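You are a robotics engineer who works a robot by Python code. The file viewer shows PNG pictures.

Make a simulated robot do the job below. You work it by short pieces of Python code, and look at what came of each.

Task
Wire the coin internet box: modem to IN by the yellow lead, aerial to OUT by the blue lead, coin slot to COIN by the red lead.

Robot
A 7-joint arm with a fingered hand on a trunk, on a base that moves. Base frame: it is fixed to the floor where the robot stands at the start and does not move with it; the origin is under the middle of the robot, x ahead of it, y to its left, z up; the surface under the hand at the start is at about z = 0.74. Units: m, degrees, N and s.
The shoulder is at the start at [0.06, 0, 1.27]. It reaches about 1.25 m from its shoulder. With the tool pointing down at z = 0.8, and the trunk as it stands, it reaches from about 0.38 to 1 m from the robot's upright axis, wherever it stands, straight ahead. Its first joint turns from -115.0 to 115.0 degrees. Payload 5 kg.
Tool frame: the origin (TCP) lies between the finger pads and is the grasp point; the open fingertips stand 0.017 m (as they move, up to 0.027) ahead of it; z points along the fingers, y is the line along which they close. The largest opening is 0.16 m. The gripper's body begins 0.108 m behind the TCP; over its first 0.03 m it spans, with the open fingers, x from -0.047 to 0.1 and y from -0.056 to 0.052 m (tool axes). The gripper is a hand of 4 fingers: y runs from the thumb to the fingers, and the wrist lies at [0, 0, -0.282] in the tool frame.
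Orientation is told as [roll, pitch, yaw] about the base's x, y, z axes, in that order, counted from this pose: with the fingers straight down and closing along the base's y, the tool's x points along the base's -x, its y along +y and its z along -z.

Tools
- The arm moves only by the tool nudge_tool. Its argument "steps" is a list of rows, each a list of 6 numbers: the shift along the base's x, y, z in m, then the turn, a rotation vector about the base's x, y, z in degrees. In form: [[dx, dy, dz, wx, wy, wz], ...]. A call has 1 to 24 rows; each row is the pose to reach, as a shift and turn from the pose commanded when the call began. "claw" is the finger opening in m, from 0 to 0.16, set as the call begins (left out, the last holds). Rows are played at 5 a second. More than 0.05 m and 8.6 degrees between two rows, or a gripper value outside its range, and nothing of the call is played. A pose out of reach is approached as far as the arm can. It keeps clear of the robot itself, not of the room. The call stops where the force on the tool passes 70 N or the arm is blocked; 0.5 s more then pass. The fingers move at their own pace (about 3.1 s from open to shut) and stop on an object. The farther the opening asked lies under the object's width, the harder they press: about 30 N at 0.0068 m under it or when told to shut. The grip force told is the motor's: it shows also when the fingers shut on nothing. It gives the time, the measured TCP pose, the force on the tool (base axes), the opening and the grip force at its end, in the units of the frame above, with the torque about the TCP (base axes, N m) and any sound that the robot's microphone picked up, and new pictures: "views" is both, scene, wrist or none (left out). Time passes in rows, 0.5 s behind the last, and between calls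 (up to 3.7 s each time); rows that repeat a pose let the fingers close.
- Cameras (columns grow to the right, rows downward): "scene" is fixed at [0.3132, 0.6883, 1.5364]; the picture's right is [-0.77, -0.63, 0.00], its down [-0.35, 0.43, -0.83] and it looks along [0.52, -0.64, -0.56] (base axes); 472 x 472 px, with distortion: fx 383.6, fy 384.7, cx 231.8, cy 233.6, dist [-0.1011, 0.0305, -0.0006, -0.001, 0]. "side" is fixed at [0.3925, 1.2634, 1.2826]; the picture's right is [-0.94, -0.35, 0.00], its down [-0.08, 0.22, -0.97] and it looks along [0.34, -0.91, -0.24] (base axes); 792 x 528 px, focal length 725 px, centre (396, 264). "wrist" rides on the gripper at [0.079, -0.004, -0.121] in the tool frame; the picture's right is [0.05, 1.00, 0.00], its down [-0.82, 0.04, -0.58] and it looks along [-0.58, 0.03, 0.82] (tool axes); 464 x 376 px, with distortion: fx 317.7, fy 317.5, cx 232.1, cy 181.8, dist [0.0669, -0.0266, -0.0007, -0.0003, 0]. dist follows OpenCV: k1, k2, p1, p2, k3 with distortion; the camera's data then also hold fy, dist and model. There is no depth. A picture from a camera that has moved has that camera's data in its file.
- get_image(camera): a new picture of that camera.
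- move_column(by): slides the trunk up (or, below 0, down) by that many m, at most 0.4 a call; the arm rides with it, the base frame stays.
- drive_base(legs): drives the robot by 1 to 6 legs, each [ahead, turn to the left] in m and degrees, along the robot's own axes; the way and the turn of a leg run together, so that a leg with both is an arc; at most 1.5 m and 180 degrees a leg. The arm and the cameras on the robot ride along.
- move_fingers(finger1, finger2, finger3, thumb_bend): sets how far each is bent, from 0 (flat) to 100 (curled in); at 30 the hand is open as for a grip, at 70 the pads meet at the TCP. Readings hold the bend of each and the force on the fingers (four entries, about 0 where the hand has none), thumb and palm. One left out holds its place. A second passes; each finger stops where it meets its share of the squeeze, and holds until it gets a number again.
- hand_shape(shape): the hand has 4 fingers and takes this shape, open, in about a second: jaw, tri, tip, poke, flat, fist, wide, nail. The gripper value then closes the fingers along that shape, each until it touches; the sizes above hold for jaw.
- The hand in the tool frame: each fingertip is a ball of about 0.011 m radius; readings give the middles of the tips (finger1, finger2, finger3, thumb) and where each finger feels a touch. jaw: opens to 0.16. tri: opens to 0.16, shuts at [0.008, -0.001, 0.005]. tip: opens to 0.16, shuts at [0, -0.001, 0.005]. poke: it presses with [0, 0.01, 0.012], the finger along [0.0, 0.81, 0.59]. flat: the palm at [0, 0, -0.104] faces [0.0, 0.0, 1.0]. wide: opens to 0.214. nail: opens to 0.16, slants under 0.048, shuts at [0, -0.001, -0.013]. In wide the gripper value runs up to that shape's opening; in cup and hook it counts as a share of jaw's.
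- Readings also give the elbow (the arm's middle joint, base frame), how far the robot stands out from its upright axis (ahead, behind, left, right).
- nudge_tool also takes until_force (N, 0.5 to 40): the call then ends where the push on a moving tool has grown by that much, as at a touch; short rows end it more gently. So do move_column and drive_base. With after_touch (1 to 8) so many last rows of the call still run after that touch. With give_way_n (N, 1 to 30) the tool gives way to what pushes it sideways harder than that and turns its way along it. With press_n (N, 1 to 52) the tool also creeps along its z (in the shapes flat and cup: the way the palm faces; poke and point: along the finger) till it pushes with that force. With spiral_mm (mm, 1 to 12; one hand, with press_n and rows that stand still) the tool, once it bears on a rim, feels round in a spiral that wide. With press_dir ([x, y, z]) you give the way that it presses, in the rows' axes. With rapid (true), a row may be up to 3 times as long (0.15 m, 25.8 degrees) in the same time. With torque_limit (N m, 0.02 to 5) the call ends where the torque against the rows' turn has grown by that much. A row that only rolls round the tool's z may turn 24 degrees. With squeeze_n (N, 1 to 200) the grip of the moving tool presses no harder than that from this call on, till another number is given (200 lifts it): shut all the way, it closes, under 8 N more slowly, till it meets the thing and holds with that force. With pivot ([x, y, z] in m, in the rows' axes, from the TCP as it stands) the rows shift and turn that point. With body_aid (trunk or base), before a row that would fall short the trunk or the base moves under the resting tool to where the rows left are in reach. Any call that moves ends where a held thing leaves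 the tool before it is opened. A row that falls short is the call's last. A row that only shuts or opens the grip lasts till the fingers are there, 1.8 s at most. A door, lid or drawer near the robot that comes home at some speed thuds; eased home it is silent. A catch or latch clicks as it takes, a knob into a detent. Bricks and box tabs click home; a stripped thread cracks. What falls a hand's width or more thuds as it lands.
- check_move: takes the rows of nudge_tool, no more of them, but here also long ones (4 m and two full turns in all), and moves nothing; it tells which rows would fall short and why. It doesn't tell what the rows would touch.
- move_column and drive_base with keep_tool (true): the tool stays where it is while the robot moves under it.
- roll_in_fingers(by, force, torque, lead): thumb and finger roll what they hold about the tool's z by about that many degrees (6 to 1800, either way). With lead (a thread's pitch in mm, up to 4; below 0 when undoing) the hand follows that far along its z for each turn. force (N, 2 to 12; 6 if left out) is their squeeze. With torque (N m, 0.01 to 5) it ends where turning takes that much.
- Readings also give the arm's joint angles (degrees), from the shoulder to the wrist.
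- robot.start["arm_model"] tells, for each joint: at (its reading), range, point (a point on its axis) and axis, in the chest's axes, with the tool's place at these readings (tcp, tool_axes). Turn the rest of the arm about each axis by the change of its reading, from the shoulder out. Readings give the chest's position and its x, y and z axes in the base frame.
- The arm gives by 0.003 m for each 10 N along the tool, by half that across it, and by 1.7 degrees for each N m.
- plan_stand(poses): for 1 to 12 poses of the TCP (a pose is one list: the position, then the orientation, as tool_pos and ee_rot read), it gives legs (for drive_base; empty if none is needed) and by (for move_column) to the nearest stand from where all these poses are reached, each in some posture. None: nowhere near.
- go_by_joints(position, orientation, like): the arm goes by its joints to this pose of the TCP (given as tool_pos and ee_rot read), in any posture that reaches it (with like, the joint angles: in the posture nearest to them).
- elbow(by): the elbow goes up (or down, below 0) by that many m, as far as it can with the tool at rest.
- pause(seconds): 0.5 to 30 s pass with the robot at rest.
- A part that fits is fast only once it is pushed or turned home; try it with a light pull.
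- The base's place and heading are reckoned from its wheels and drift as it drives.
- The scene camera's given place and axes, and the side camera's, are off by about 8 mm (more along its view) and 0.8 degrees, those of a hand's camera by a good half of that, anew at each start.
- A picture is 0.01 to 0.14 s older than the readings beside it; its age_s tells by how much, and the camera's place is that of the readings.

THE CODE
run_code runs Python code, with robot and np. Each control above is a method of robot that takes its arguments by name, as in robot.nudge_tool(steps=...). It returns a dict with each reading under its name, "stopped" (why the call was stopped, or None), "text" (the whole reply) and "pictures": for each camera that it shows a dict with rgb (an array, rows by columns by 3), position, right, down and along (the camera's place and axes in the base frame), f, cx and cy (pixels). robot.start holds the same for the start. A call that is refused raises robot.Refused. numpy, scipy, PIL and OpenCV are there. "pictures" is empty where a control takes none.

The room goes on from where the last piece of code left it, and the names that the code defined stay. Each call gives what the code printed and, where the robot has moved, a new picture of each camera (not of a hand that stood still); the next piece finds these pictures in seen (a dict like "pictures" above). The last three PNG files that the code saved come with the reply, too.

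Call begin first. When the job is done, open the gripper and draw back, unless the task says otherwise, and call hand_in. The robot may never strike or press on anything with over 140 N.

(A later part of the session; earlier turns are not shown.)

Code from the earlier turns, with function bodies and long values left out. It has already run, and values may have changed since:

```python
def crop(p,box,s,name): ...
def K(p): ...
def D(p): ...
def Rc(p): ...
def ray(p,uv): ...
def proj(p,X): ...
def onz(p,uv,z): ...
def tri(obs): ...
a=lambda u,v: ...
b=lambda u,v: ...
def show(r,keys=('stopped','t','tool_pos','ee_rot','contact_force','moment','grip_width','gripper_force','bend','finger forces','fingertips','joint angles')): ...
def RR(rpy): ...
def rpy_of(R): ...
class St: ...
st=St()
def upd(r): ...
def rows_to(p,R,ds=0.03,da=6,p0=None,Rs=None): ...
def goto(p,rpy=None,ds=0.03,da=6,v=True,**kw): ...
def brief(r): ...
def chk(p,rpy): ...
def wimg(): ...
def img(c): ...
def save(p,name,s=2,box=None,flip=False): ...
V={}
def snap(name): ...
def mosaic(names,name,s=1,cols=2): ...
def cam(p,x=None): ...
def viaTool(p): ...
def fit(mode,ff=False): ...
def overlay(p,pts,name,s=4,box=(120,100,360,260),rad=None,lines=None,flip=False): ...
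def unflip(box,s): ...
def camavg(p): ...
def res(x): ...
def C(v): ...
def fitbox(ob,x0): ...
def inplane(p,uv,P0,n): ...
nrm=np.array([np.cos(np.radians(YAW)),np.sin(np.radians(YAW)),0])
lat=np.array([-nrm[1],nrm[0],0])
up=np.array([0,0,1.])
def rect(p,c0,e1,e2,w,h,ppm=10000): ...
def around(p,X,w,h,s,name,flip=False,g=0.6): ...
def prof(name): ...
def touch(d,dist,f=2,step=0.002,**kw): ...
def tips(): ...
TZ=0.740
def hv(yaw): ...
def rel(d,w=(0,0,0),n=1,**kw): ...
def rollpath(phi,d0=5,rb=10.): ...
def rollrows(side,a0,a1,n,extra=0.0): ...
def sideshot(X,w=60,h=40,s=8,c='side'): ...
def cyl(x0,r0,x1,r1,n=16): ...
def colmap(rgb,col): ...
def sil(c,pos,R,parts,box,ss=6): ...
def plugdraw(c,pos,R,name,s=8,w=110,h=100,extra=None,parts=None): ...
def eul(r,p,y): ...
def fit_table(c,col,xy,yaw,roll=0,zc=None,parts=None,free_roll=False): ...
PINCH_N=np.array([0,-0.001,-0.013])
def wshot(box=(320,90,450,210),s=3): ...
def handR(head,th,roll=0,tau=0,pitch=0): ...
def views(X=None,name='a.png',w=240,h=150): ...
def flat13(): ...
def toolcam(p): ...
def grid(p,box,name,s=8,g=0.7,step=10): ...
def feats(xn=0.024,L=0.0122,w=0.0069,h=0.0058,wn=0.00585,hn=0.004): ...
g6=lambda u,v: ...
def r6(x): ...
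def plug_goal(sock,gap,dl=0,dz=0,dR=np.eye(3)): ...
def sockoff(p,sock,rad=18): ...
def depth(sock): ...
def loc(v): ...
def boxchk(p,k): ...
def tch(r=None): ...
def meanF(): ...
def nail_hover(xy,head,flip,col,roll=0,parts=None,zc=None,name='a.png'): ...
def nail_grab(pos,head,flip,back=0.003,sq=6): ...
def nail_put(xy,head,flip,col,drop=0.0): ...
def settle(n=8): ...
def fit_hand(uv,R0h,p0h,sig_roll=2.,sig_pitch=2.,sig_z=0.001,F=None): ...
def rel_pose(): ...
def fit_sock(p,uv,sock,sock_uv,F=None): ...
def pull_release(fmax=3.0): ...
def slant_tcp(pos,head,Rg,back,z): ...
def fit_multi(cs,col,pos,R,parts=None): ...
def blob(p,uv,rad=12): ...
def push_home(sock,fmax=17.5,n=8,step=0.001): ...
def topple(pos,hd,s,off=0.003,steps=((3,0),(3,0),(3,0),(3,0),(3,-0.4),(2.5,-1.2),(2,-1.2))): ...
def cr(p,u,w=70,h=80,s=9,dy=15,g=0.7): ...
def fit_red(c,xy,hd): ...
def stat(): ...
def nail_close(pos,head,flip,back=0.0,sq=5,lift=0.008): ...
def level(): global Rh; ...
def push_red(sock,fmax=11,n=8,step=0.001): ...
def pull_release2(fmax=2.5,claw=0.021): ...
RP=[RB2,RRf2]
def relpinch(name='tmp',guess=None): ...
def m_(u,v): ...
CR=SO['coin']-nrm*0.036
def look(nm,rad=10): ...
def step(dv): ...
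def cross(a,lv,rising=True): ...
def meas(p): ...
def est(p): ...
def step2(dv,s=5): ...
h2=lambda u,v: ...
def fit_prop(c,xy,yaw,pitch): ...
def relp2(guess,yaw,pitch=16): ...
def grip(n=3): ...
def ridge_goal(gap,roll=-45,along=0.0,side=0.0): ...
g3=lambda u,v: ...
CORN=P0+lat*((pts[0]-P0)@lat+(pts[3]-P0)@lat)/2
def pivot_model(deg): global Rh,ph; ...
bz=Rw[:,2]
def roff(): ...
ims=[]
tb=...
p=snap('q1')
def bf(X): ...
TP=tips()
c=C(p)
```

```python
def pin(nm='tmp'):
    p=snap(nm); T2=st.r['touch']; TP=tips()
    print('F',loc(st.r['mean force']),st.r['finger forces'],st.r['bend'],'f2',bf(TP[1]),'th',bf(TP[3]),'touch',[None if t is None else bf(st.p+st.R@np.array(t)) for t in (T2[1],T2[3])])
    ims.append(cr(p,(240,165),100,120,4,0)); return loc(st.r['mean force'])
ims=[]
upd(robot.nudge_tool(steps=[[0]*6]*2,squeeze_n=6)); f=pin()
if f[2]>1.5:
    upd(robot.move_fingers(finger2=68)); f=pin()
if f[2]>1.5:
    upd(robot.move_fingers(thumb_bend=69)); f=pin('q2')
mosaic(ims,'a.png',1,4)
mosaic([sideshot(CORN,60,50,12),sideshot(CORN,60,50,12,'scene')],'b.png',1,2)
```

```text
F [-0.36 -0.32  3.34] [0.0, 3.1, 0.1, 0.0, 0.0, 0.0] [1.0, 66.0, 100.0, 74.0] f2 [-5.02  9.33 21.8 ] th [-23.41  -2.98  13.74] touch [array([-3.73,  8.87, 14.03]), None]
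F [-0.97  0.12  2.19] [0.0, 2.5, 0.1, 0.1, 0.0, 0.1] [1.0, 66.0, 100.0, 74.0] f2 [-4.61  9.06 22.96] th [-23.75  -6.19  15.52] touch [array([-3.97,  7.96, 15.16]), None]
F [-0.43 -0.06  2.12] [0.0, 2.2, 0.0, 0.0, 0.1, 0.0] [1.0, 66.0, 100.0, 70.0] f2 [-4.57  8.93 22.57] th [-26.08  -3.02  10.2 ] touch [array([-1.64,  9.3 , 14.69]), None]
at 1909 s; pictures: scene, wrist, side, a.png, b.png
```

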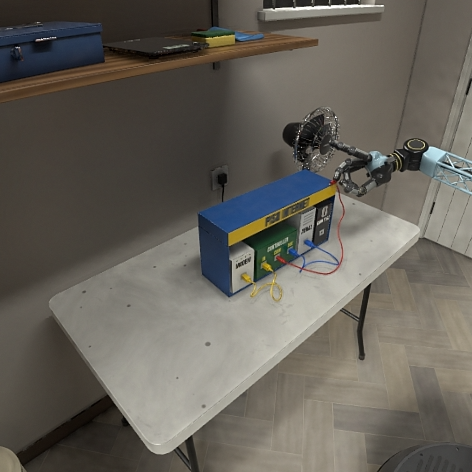

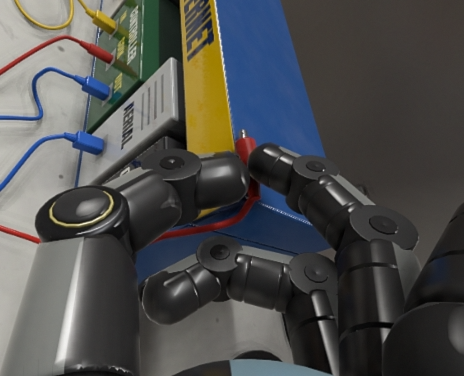

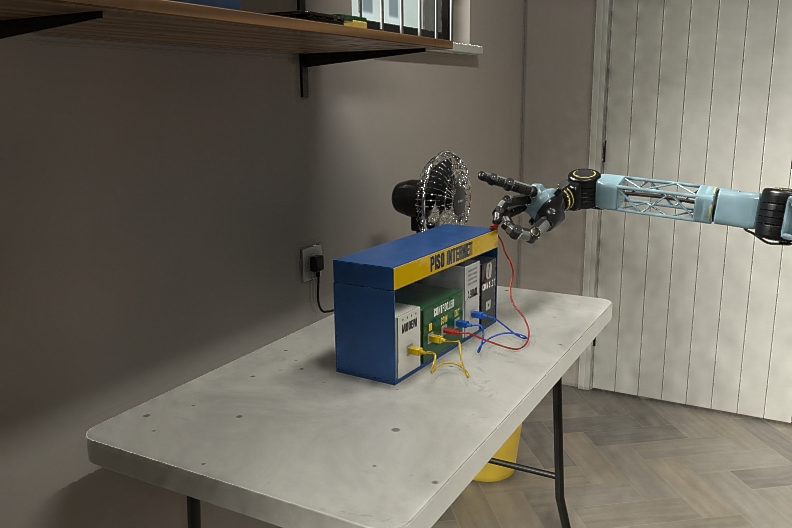

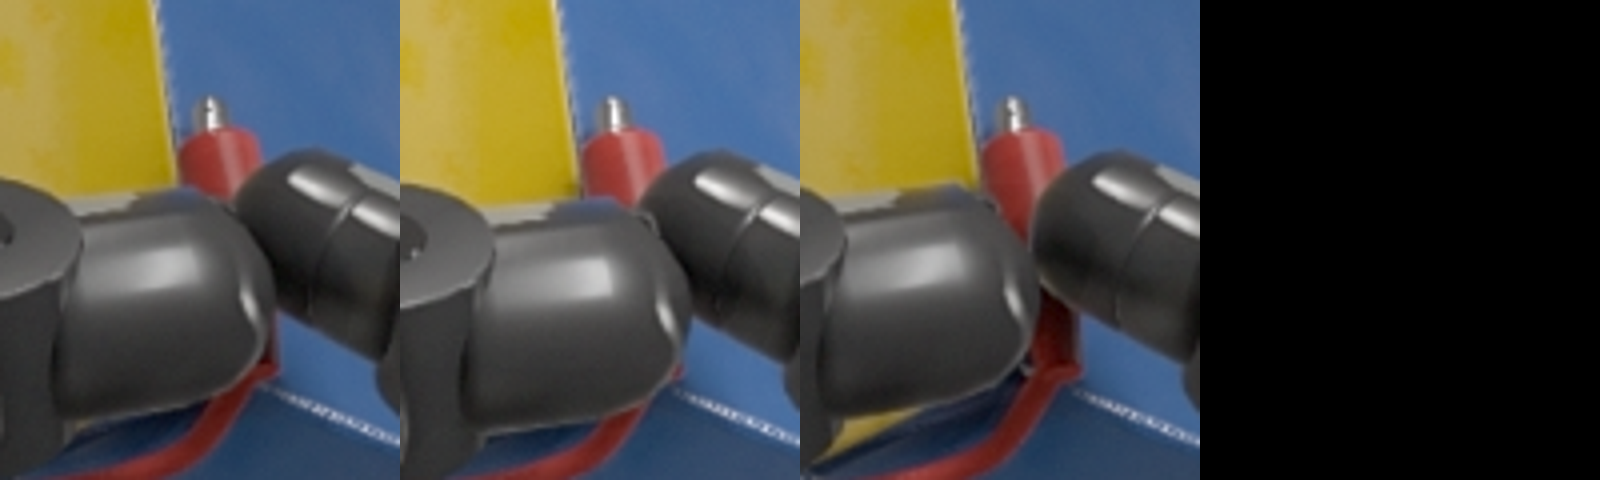

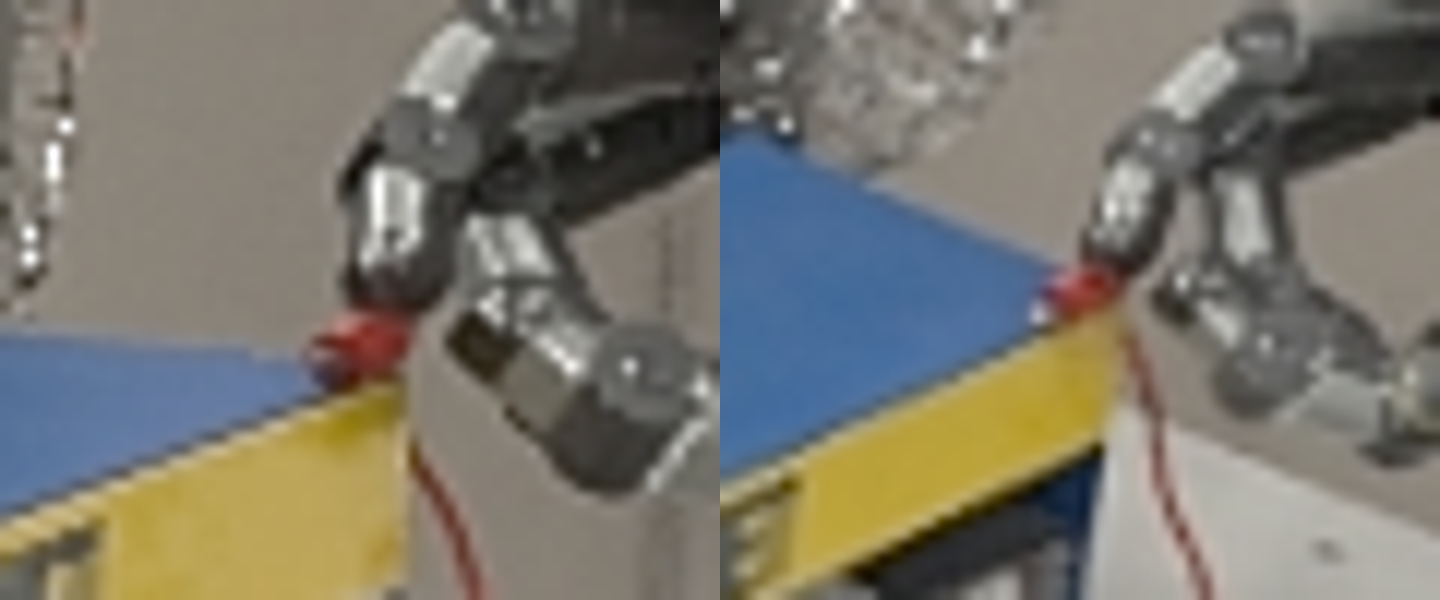

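```python
ims=[]
upd(robot.move_fingers(thumb_bend=55)); f=pin('q3'); p=V['q3']; c=C(p)
G=grid(p,(195,105,295,225),'b.png',8)
print('ridge px',proj(c,[CORN,CORN+lat*0.04,CORN+lat*0.06]))
```

```text
F [-0.24 -0.07  2.19] [0.0, 2.3, 0.0, 0.0, 0.0, 0.0] [1.0, 66.0, 100.0, 60.0] f2 [-4.57  8.93 22.57] th [-37.66   9.75  -7.29] touch [array([-1.74,  9.8 , 14.3 ]), None]
ridge px [[241.4661 197.1968]
 [233.5527 139.1965]
 [230.1405 114.1255]]
at 1911 s; pictures: scene, wrist, side, b.png
```

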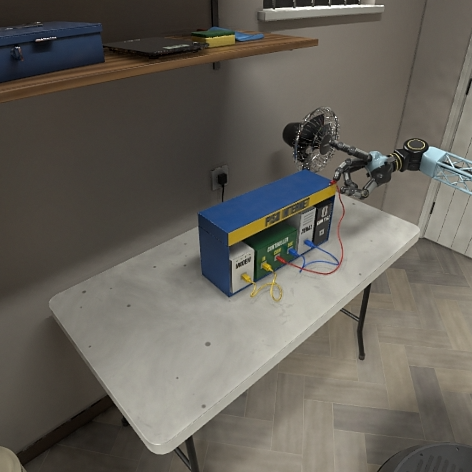

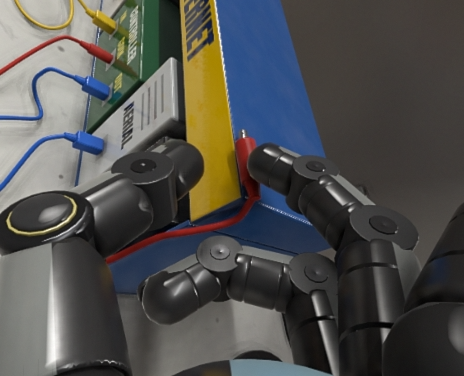

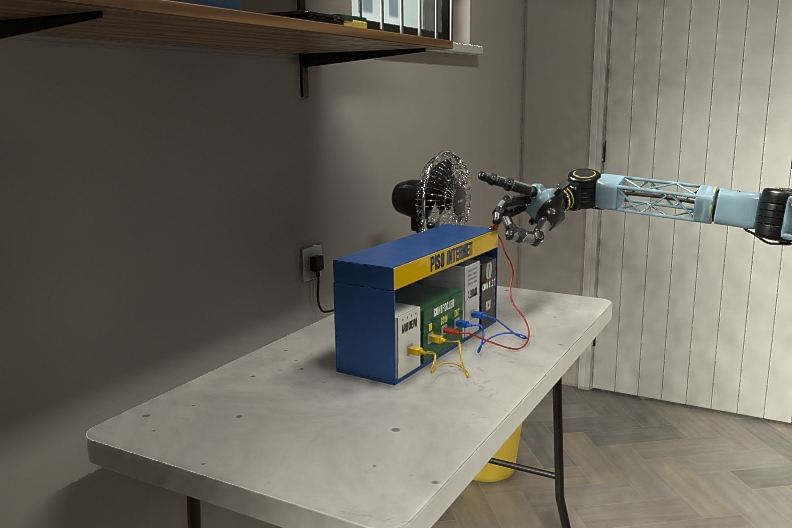

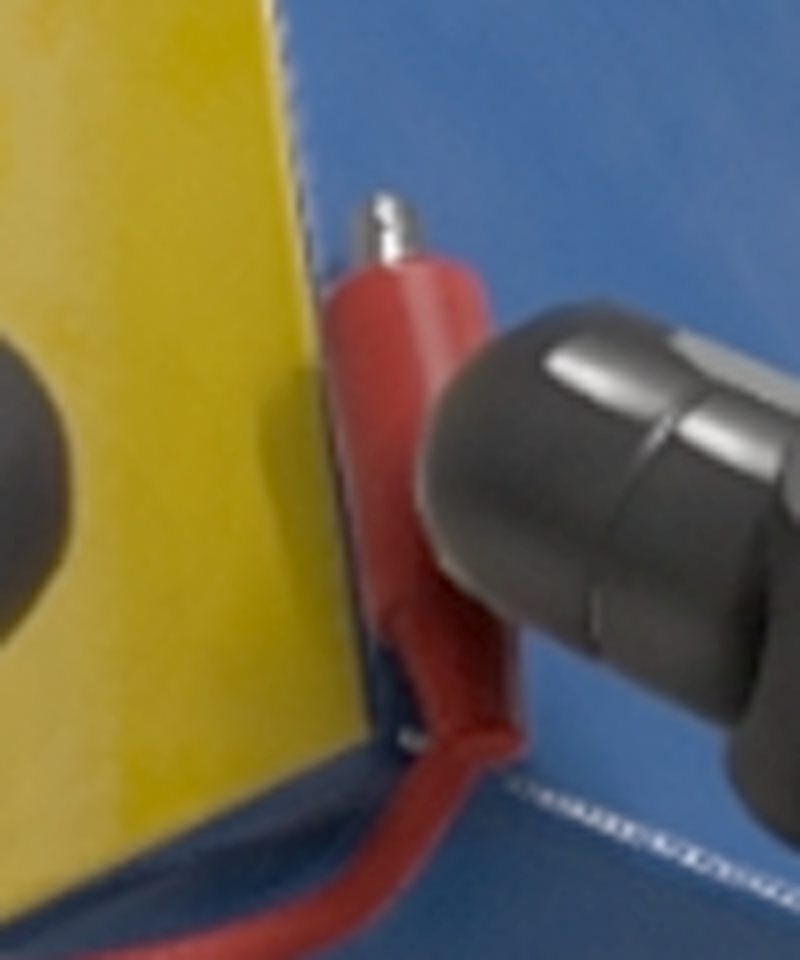

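```python
ZT=CORN[2]+0.0023
for nm,q,z in (('fascia top',(368,735),0),('fascia top',(310,300),0),('fascia top',(270,0),0),('top edge',(318,270),0),('top edge',(283,30),0),('side edge',(560,802),0),('side edge',(780,888),0),('dome',(386,225),0.0061),('front',(403,308),0.0061),('rear',(458,632),0.0061),('tail',(478,742),0.0061)):
    X=inplane(c,G(*q),np.array([0,0,ZT+z]),up); print(nm,bf(X))
print('view ray',loc(ray(c,G(430,470))[1]))
```

```text
fascia top [-3.67 -1.55  2.3 ]
fascia top [-3.58 34.84  2.3 ]
fascia top [-3.51 64.37  2.3 ]
top edge [-2.11 38.32  2.3 ]
top edge [-2.36 61.92  2.3 ]
side edge [18.03 -0.75  2.3 ]
side edge [47.66 -0.53  2.3 ]
dome [-1.03 39.41  8.4 ]
front [-0.51 32.02  8.4 ]
rear [-0.01  4.9   8.4 ]
tail [ 0.29 -3.46  8.4 ]
view ray [ 0.69  0.52 -0.49]
at 1911 s; pictures: none, as the robot has not moved
```

```python
ims=[]
for k in range(2):
    rel(nrm*0.003-up*0.0002,n=4); f=pin('q4')
    if f[2]<0.8: break
mosaic(ims,'a.png',1,4); p=V['q4']; c=C(p); G=grid(p,(195,105,295,225),'b.png',8)
```

```text
F [-0.49 -0.42  2.72] [0.0, 2.8, 0.1, 0.1, 0.0, 0.0] [1.0, 65.0, 100.0, 55.0] f2 [-0.98  8.02 23.38] th [-45.61  13.28 -18.82] touch [array([ 1.17,  8.77, 14.9 ]), None]
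F [-0.1  -0.22  2.33] [0.0, 2.3, 0.0, 0.0, 0.0, 0.0] [1.0, 65.0, 100.0, 55.0] f2 [ 2.43  9.68 22.97] th [-43.32  14.59 -19.59] touch [array([ 2.75,  9.83, 14.71]), None]
at 1915 s; pictures: scene, wrist, side, a.png, b.png
```

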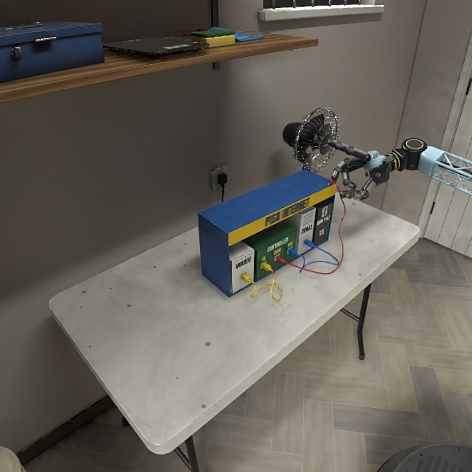

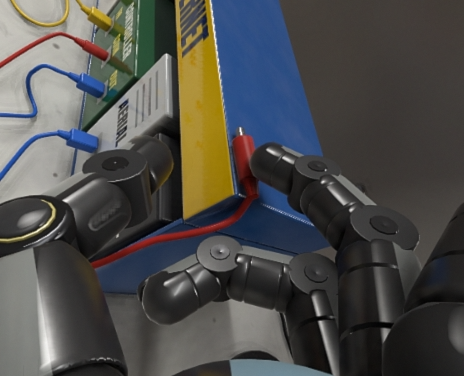

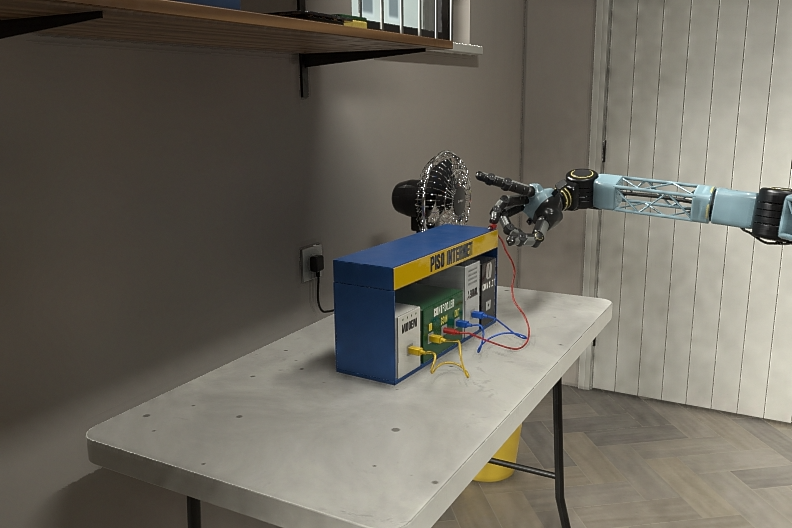

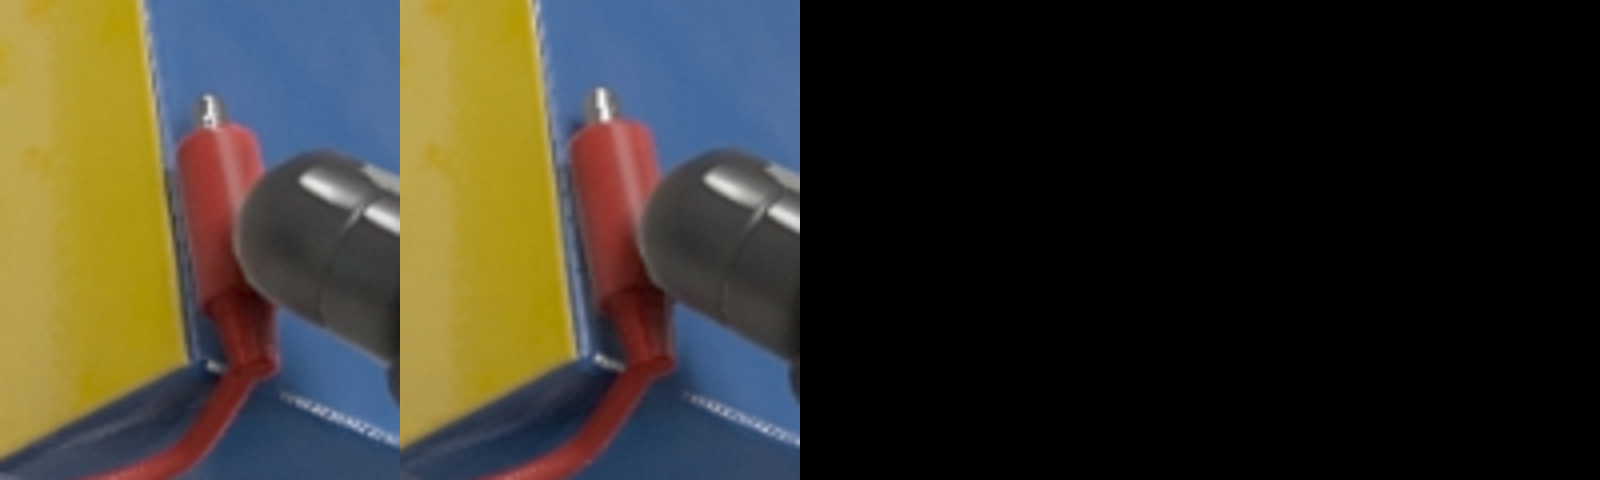

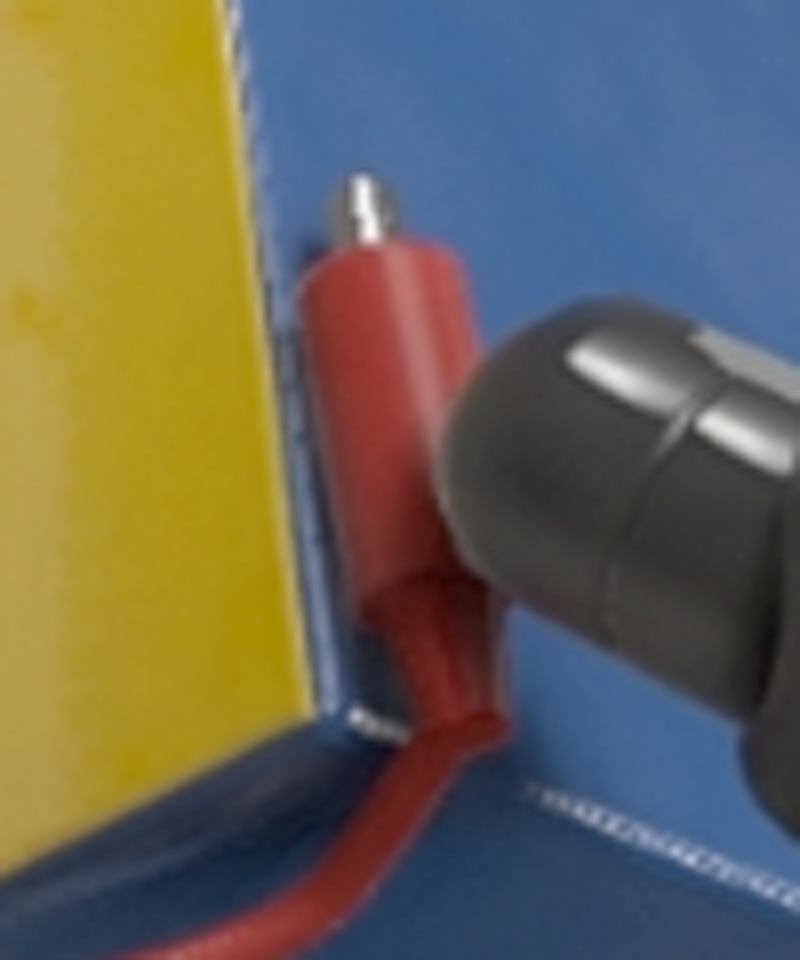

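```python
ims=[]
upd(robot.move_fingers(finger2=61)); f=pin('q5')
upd(robot.pause(seconds=2)); f=pin('q6')
mosaic(ims,'a.png',1,4)
mosaic([sideshot(CORN,60,50,12),sideshot(CORN,60,50,12,'scene')],'b.png',1,2)
```

```text
Traceback (most recent call last):
  File "code264", line 2, in <module>
    upd(robot.move_fingers(finger2=61)); f=pin('q5')
                                           ~~~^^^^^^
  File "code260", line 2, in pin
    p=snap(nm); T2=st.r['touch']; TP=tips()
                   ~~~~^^^^^^^^^
KeyError: 'touch'
at 1917 s; pictures: scene, wrist, side
```

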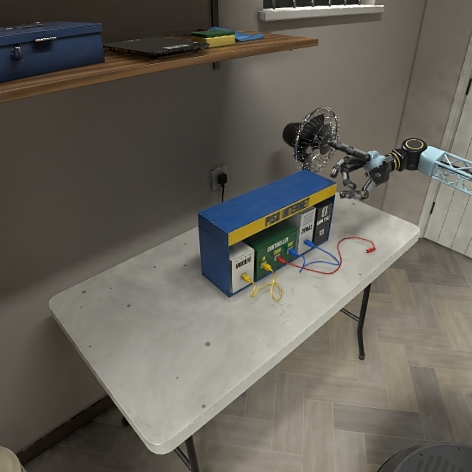

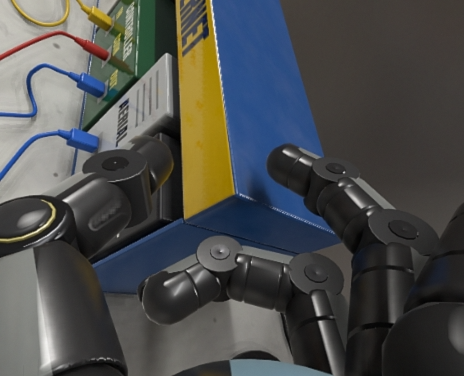

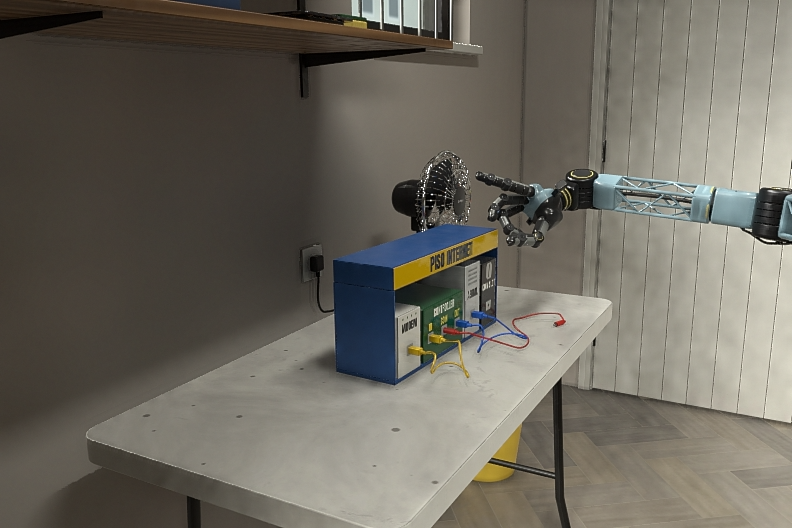

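```python
print([l for l in st.r['text'].split('\n') if 'heard' in l])
rel(bz*0.04-lat*0.01,n=5); rel(-nrm*0.06,n=4)
upd(robot.nudge_tool(steps=[[0]*6]*10,claw=0.10,squeeze_n=200)); settle(); print(st.r['bend'],st.r['shape'])
r=upd(robot.move_column(by=0.22,keep_tool=True)); brief(r)
goto([0.60,-0.45,0.96],[0,0,250],ds=0.02,da=6)
goto([0.60,-0.44,0.86],[0,0,190],ds=0.02,da=6)
p=snap('e7'); save(p,'a.png',2)
mosaic([sideshot([0.66,-0.35,0.75],160,100,5),sideshot([0.66,-0.35,0.75],160,100,5,'scene')],'b.png',1,2)
```

```text
[]
[1.0, 45.0, 2.0, 46.0] tip
stopped: None | t: 1927.6 | tool_pos: [0.663, -0.3822, 1.0106] | ee_rot: [71.8, 43.5, -46.4] | contact_force: [0.2, 0.0, -0.1] | grip_width: 0.0973 | gripper_force: 0.2 | joint angles: [93.9, 107.4, 87.2, 81.1, -28.8, 67.3, -45.4] | elbow: [0.0706, -0.4788, 1.1278]
stopped: None | t: 1930.8 | tool_pos: [0.5994, -0.4499, 0.9619] | ee_rot: [-0.1, 0.1, -110.1] | contact_force: [0.2, -0.5, 0.4] | grip_width: 0.0973 | gripper_force: 0.1 | joint angles: [73.0, 60.0, 49.7, 96.4, -56.6, 52.4, 20.5] | elbow: [0.2247, -0.4156, 1.5049]
stopped: None | t: 1933.2 | tool_pos: [0.6017, -0.4388, 0.8594] | ee_rot: [-0.2, -0.2, -170.0] | contact_force: [-0.7, 0.2, 0.0] | grip_width: 0.0973 | gripper_force: 0.0 | joint angles: [62.8, 62.1, 33.7, 95.2, -50.5, 39.5, 78.0] | elbow: [0.2926, -0.3982, 1.4819]
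at 1934 s; pictures: scene, wrist, side, a.png, b.png
```

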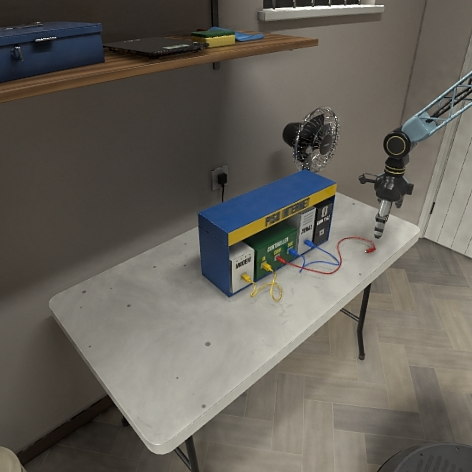

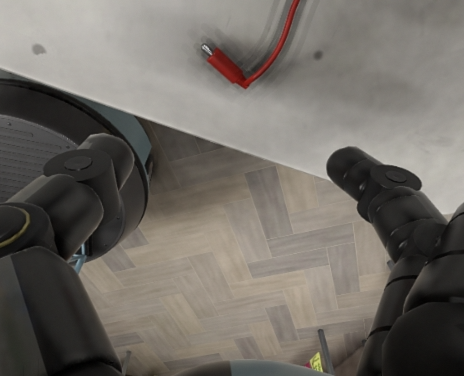

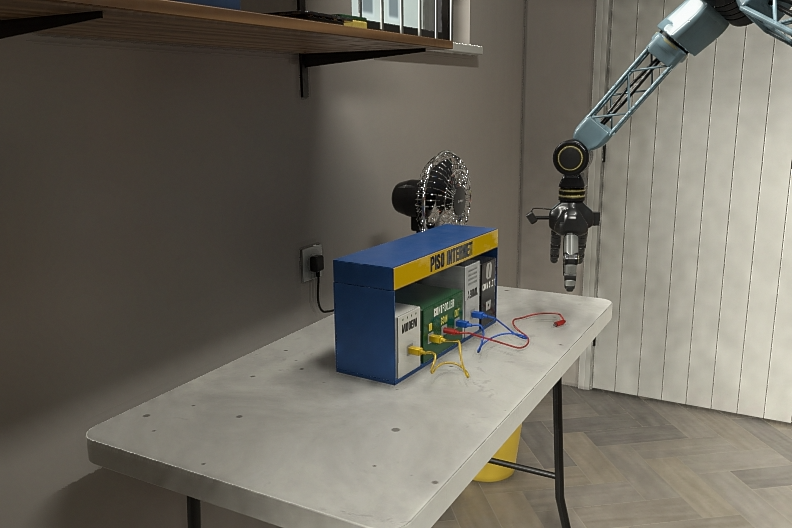

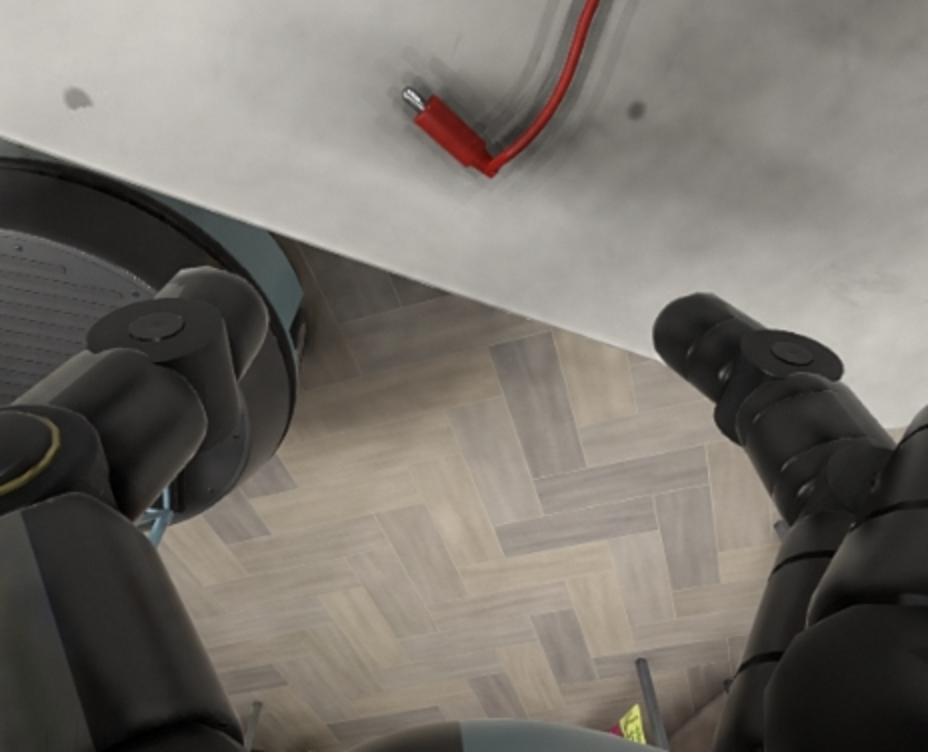

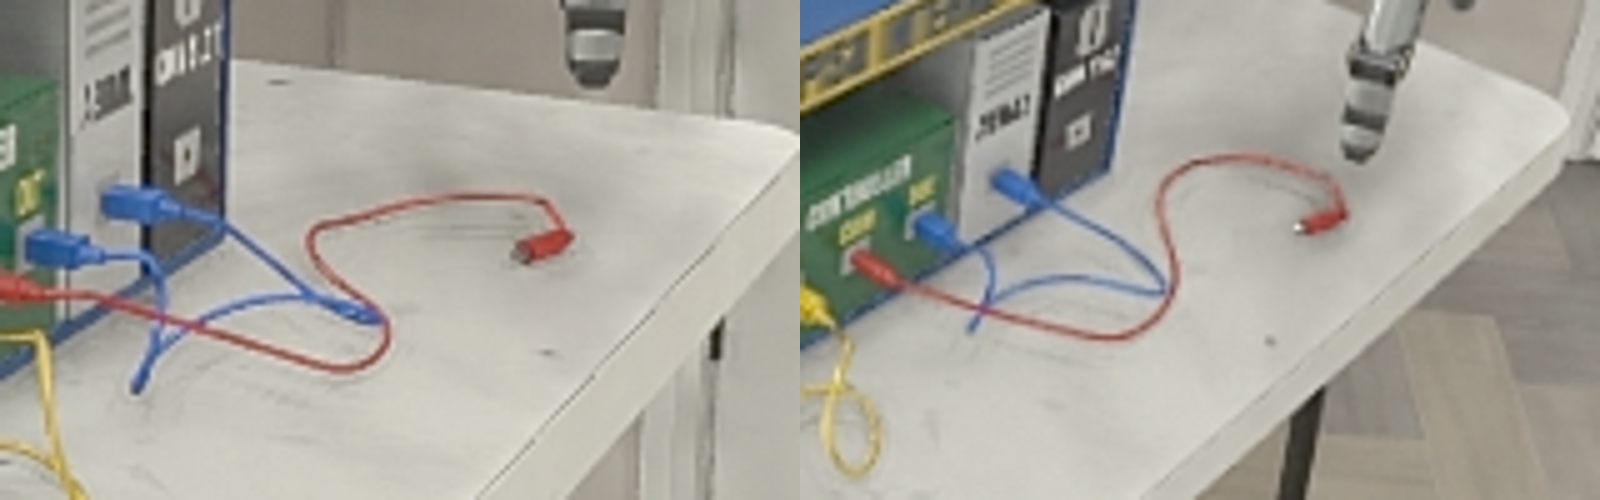

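```python
c=C('e7')
X=inplane(c,(224,66),np.array([0,0,TZ+0.006]),up)
r1p,R,x,e=fit_red(c,X[:2],55); r1h=x[2]; print(r1p,x,e)
print('edge',[ (onz(c,q,TZ).round(4), round(0.6105+0.1452*onz(c,q,TZ)[1],4)) for q in [(10,71),(140,116),(300,170)]])
upd(robot.hand_shape(shape='nail')); upd(robot.nudge_tool(steps=[[0]*6]*6,claw=0.024))
goto([r1p[0],r1p[1],0.85],[0,0,r1h+180],da=7)
r1p,r1h=nail_hover(r1p[:2],r1h,True,'r',parts=RP,zc=TZ+0.006); stat(); print(tips(),meanF())
```

```text
[ 0.6179 -0.4323  0.746 ] [ 617.9417 -432.3308   62.9541] 244.52761840820312
edge [(array([ 0.5735, -0.2747,  0.74  ]), np.float64(0.5706)), (array([ 0.5597, -0.3713,  0.74  ]), np.float64(0.5566)), (array([ 0.5387, -0.5227,  0.74  ]), np.float64(0.5346))]
stopped: None | t: 1940.4 | tool_pos: [0.618, -0.4336, 0.8506] | ee_rot: [0.0, 0.0, -116.8] | contact_force: [0.0, 0.6, -0.1] | grip_width: 0.0245 | gripper_force: 0.1 | joint angles: [66.9, 67.6, 42.8, 93.5, -61.9, 45.6, 31.7] | elbow: [0.2748, -0.4255, 1.4417]
fit [ 0.6178 -0.4331  0.746 ] [ 617.7916 -433.113    62.6324] 204.22573852539062
1942.2 None [ 0.618 -0.433  0.785] 0.0245 [0.0, 0.0, 0.1, 0.1, 0.0, 0.1] ]
[[ 0.7438 -0.4637  0.7995]
 [ 0.6378 -0.4421  0.7969]
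 [ 0.7152 -0.5166  0.7994]
 [ 0.5965 -0.421   0.7981]] [-0.17 -0.05 -0.06]
at 1943 s; pictures: scene, wrist, side, a.png
```

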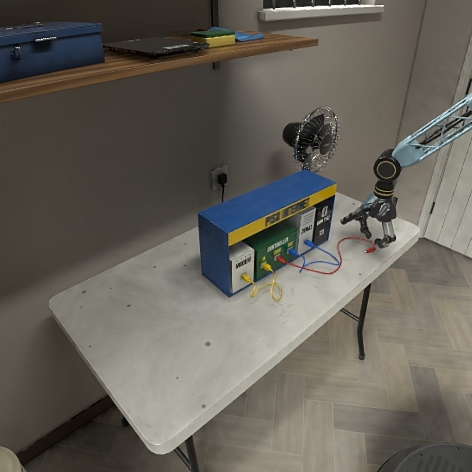

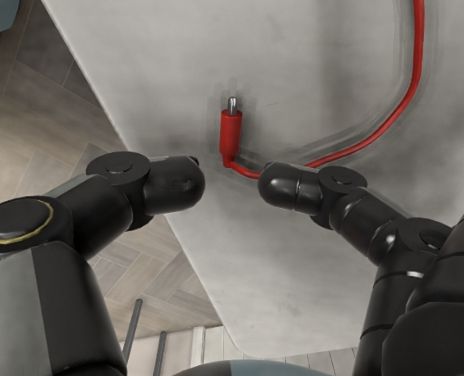

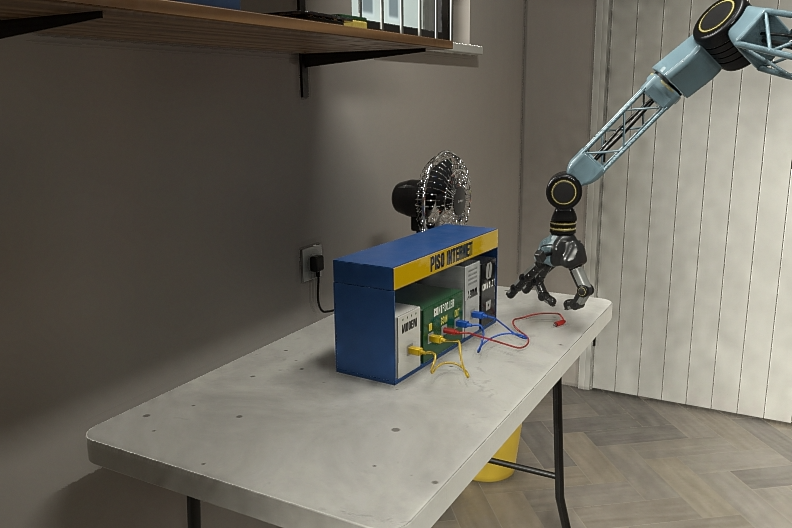

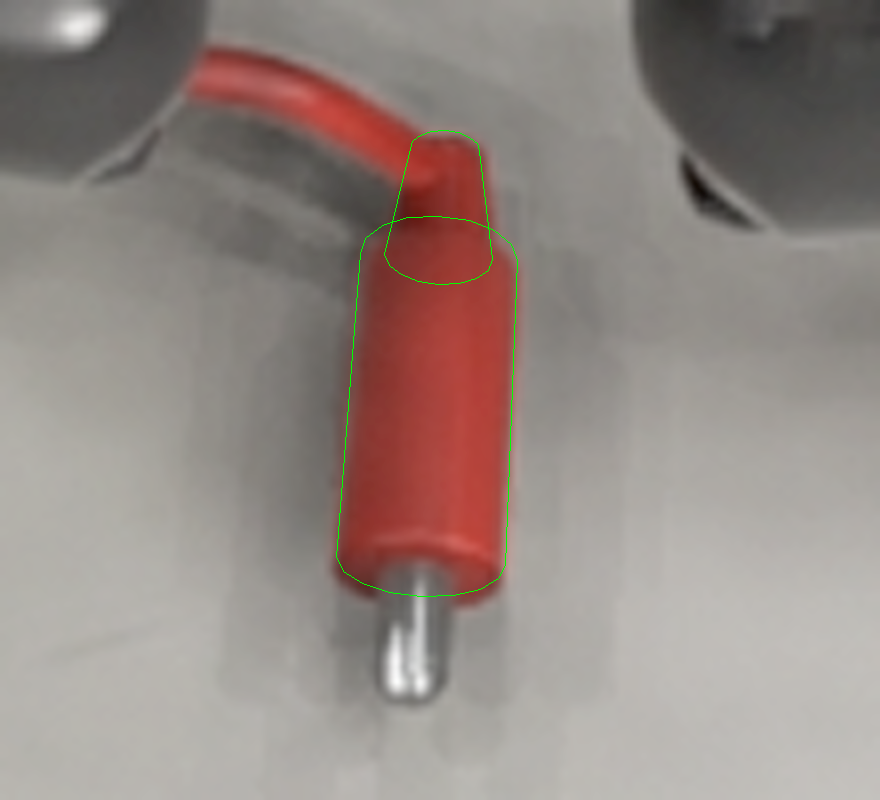

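```python
Rg=RR([0,0,r1h+180]); tcp=r1p+hv(r1h)*0.0005-Rg@PINCH_N; tcp[2]=TZ+0.011
W_=(150,100,320,250); ims=[]
goto(tcp,Rg,ds=0.008,v=False,until_force=3); ims.append(wshot(W_,3))
r=touch([0,0,-1],0.016,2.5,0.001); stat(); ims.append(wshot(W_,3))
p=snap('tmp'); pos,R,x,e=fit_red(C(p),r1p[:2],r1h); P=st.p+st.R@PINCH_N; print(pos,x,e,(P-pos)@hv(x[2])*1000,(P-pos)@hv(x[2]+90)*1000)
mosaic(ims,'a.png',1,2)
```

```text
1947.9 stopped in row 14: the force on the tool changed by as much as was asked; the commanded pose now lies on the row's line, as far along as the tool got [ 0.616 -0.432  0.738] 0.0246 [0.1, 0.3, 0.1, 0.1, 1.0, 0.1] touch: [-, -, -, [0.0001, -0.0251, 0.0]]
[ 0.6169 -0.4328  0.746 ] [ 616.8504 -432.8339   62.3544] 494.81158447265625 0.23595077733570521 1.7354090920537548
at 1948 s; pictures: scene, wrist, side, a.png
```

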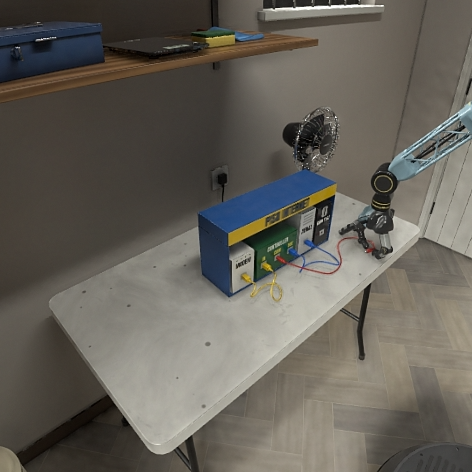

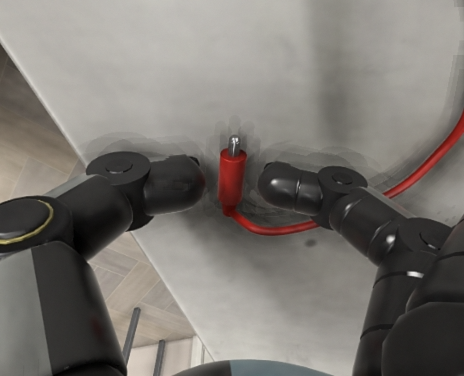

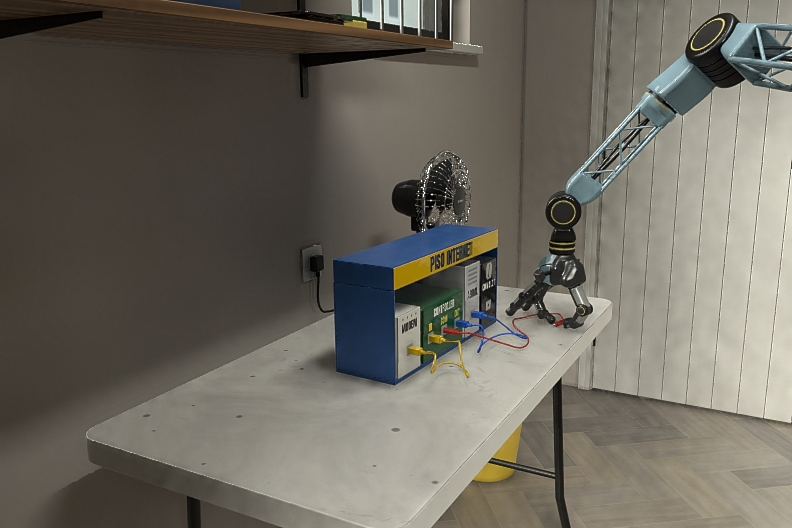

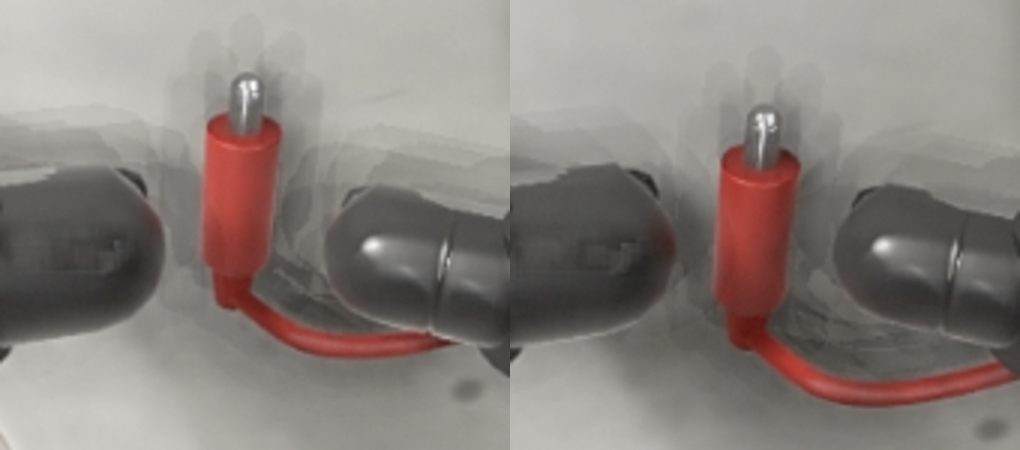

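```python
ims=[]
r=upd(robot.nudge_tool(steps=[[0]*6]*6,claw=0.0,squeeze_n=8,press_n=3)); stat()
r=rel([0,0,0.015],n=3); stat()
r=upd(robot.nudge_tool(steps=[[0]*6]*6,claw=0.0,squeeze_n=12)); upd(robot.pause(seconds=1)); stat(); ims.append(wshot(W_,2))
rel(up*0.02,n=3); flat13(); stat()
for P,yaw in [((0.605,-0.46,0.79),285),((0.595,-0.50,0.79),335),((0.585,-0.54,0.785),385),((0.575,-0.57,0.775),420),((0.568,-0.585,0.762),441)]:
    if st.r['finger forces'][1]<2: break
    r=goto(P,[0,0,yaw],ds=0.008,da=5,v=False); stat(); print('chord',round(np.linalg.norm(st.p-CR),3),meanF(),st.r['joint angles'],st.r['ee_rot']); ims.append(wshot(W_,2))
    if r['stopped']: break
mosaic(ims,'a.png',1,3)
```

```text
1950.5 None [ 0.62  -0.433  0.74 ] 0.0055 [2.7, 5.7, 2.9, 0.0, 5.6, 0.0] touch: [[0.0293, 0.1158, 0.002], [0.0005, 0.0046, -0.0102], [-0.0303, 0.1158, 0.0024], [-0.0004, -0.0066, -0.0
1951.5 None [ 0.618 -0.432  0.753] 0.0054 [0.0, 6.0, 0.5, 0.0, 6.0, 0.1] touch: [-, [-0.0006, 0.0042, -0.0098], [-0.0305, 0.0991, 0.0129], [-0.0001, -0.0083, -0.0099]]
1953.8 None [ 0.618 -0.432  0.753] 0.0032 [0.1, 9.6, 0.9, 0.0, 9.7, 0.0] touch: [-, [0.0006, 0.0036, -0.0088], [-0.0298, 0.0969, 0.0131], [0.0001, -0.0077, -0.011]]
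1959.8 None [ 0.618 -0.431  0.772] 0.1207 [0.0, 9.7, 0.0, 0.0, 9.6, 0.0] touch: [-, [-0.0002, 0.0037, -0.0092], -, [0.0002, -0.0083, -0.0094]]
1962.1 None [ 0.604 -0.46   0.789] 0.1207 [0.1, 9.7, 0.0, 0.0, 9.6, 0.1] touch: [-, [0.0004, 0.0036, -0.009], -, [-0.0005, -0.0079, -0.0101]]
chord 0.373 [-0.19 -0.02 -0.2 ] [69.9, 75.8, 44.6, 89.1, -69.3, 46.7, -10.1] [0.1, 0.0, -74.9]
1965.1 None [ 0.594 -0.5    0.791] 0.1207 [0.0, 9.7, 0.1, 0.0, 9.6, 0.1] touch: [-, [-0.0001, 0.0046, -0.0088], -, [0.0002, -0.0079, -0.0094]]
chord 0.413 [ 0.03  0.06 -0.02] [74.5, 79.7, 50.4, 85.8, -73.7, 52.6, -62.8] [-0.3, 0.2, -25.2]
1968.2 None [ 0.587 -0.539  0.785] 0.1207 [0.0, 9.7, 0.0, 0.0, 9.5, 0.0] touch: [-, [0.0001, 0.0046, -0.0088], -, [-0.0003, -0.0083, -0.009]]
chord 0.452 [-0.07 -0.17 -0.22] [77.6, 83.2, 54.1, 81.4, -75.5, 56.1, -117.9] [0.3, -0.1, 24.8]
1970.9 None [ 0.574 -0.57   0.775] 0.1207 [0.0, 9.6, 0.0, 0.1, 9.5, 0.0] touch: [-, [-0.0007, 0.0043, -0.0091], -, [-0.0005, -0.0084, -0.0093]]
chord 0.485 [ 0.21  0.04 -0.2 ] [79.9, 87.3, 56.9, 77.5, -78.7, 58.4, -156.7] [0.1, -0.2, 60.2]
1973.1 None [ 0.57  -0.583  0.767] 0.1207 [0.1, 9.6, 0.1, 0.0, 9.4, 0.0] touch: [-, [-0.0003, 0.0026, -0.0088], -, [0.0, -0.0077, -0.0091]]
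chord 0.499 [-0.08 -0.13 -0.16] [83.1, 93.3, 65.0, 76.2, -87.1, 64.7, -172.7] [-0.3, -0.2, 75.9]
at 1974 s; pictures: scene, wrist, side, a.png
```

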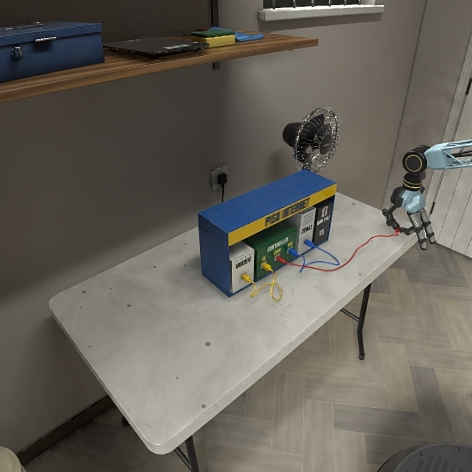

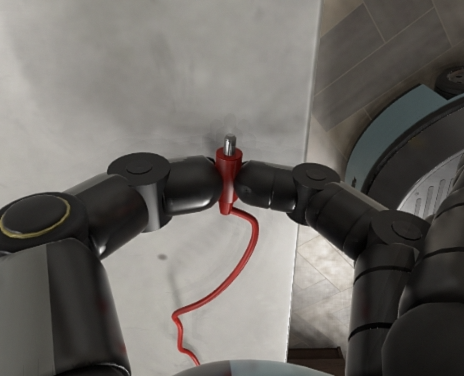

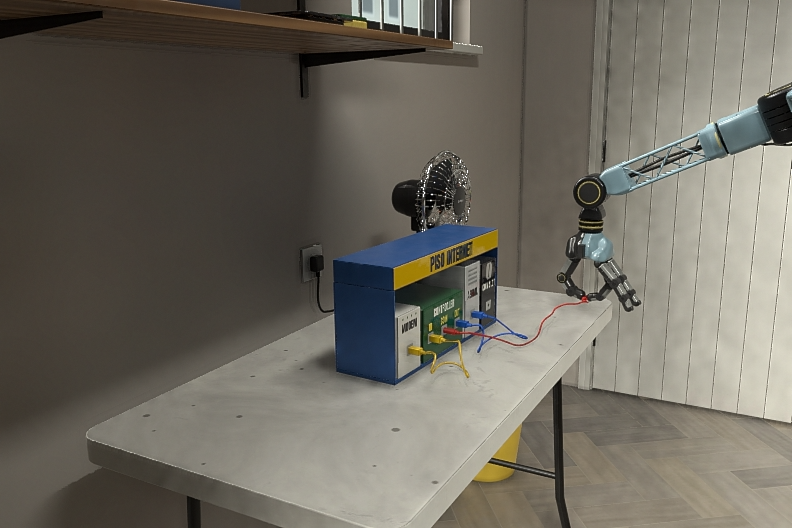

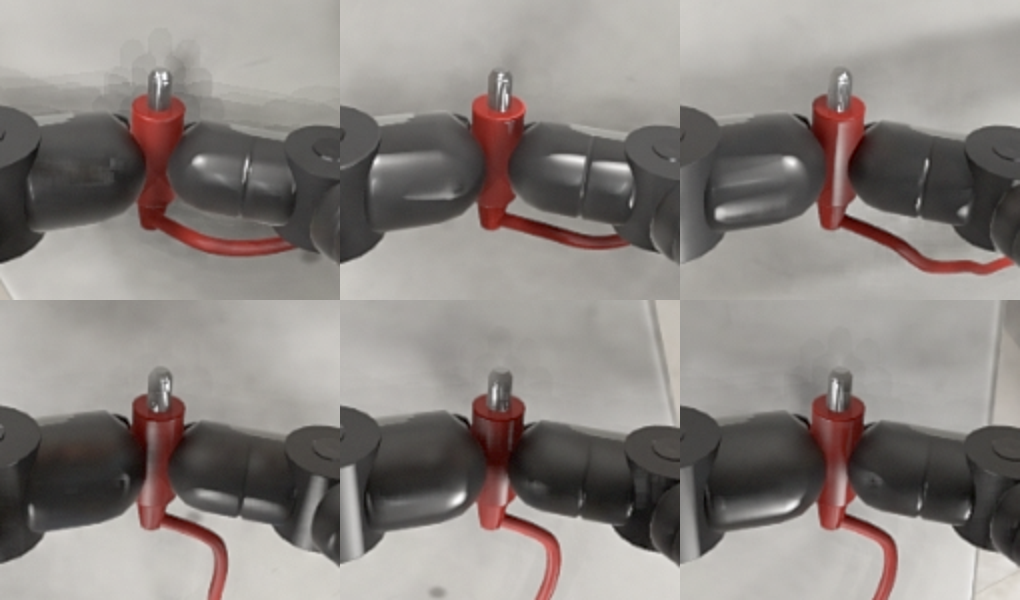

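```python
ims=[]
goto([0.575,-0.585,0.752],[0,0,75],ds=0.005,v=False,until_force=3); stat()
r=touch([0,0,-1],0.016,2,0.001); stat(); ims.append(wshot(W_,2))
upd(robot.nudge_tool(steps=[[0,0,0.0007,0,0,0]]*5,claw=0.02)); upd(robot.pause(seconds=1)); ims.append(wshot(W_,2))
upd(robot.nudge_tool(steps=[[0,0,0.002,0,0,0]]*5,claw=0.036)); upd(robot.pause(seconds=1)); stat(); ims.append(wshot(W_,2))
mosaic(ims,'a.png',1,3)
```

```text
1975.1 None [ 0.574 -0.585  0.75 ] 0.1207 [0.1, 9.6, 0.0, 0.0, 9.4, 0.0] touch: [-, [-0.0004, 0.003, -0.0086], -, [-0.0003, -0.0083, -0.0091]]
1978.3 stopped in row 13: the force on the tool changed by as much as was asked; the commanded pose now lies on the row's line, as far along as the tool got [ 0.575 -0.585  0.74 ] 0.1207 [0.1, 10.4, 0.0, 0.0, 10.0, 0.0] touch: [-, [-0.0006, 0.0043, -0.0087], -, [0.0004, -0.0081, -0.0095]]
1983.5 None [ 0.576 -0.584  0.741] 0.0338 [0.1, 0.0, 0.1, 0.0, 0.0, 0.0] ]
at 1984 s; pictures: scene, wrist, side, a.png
```

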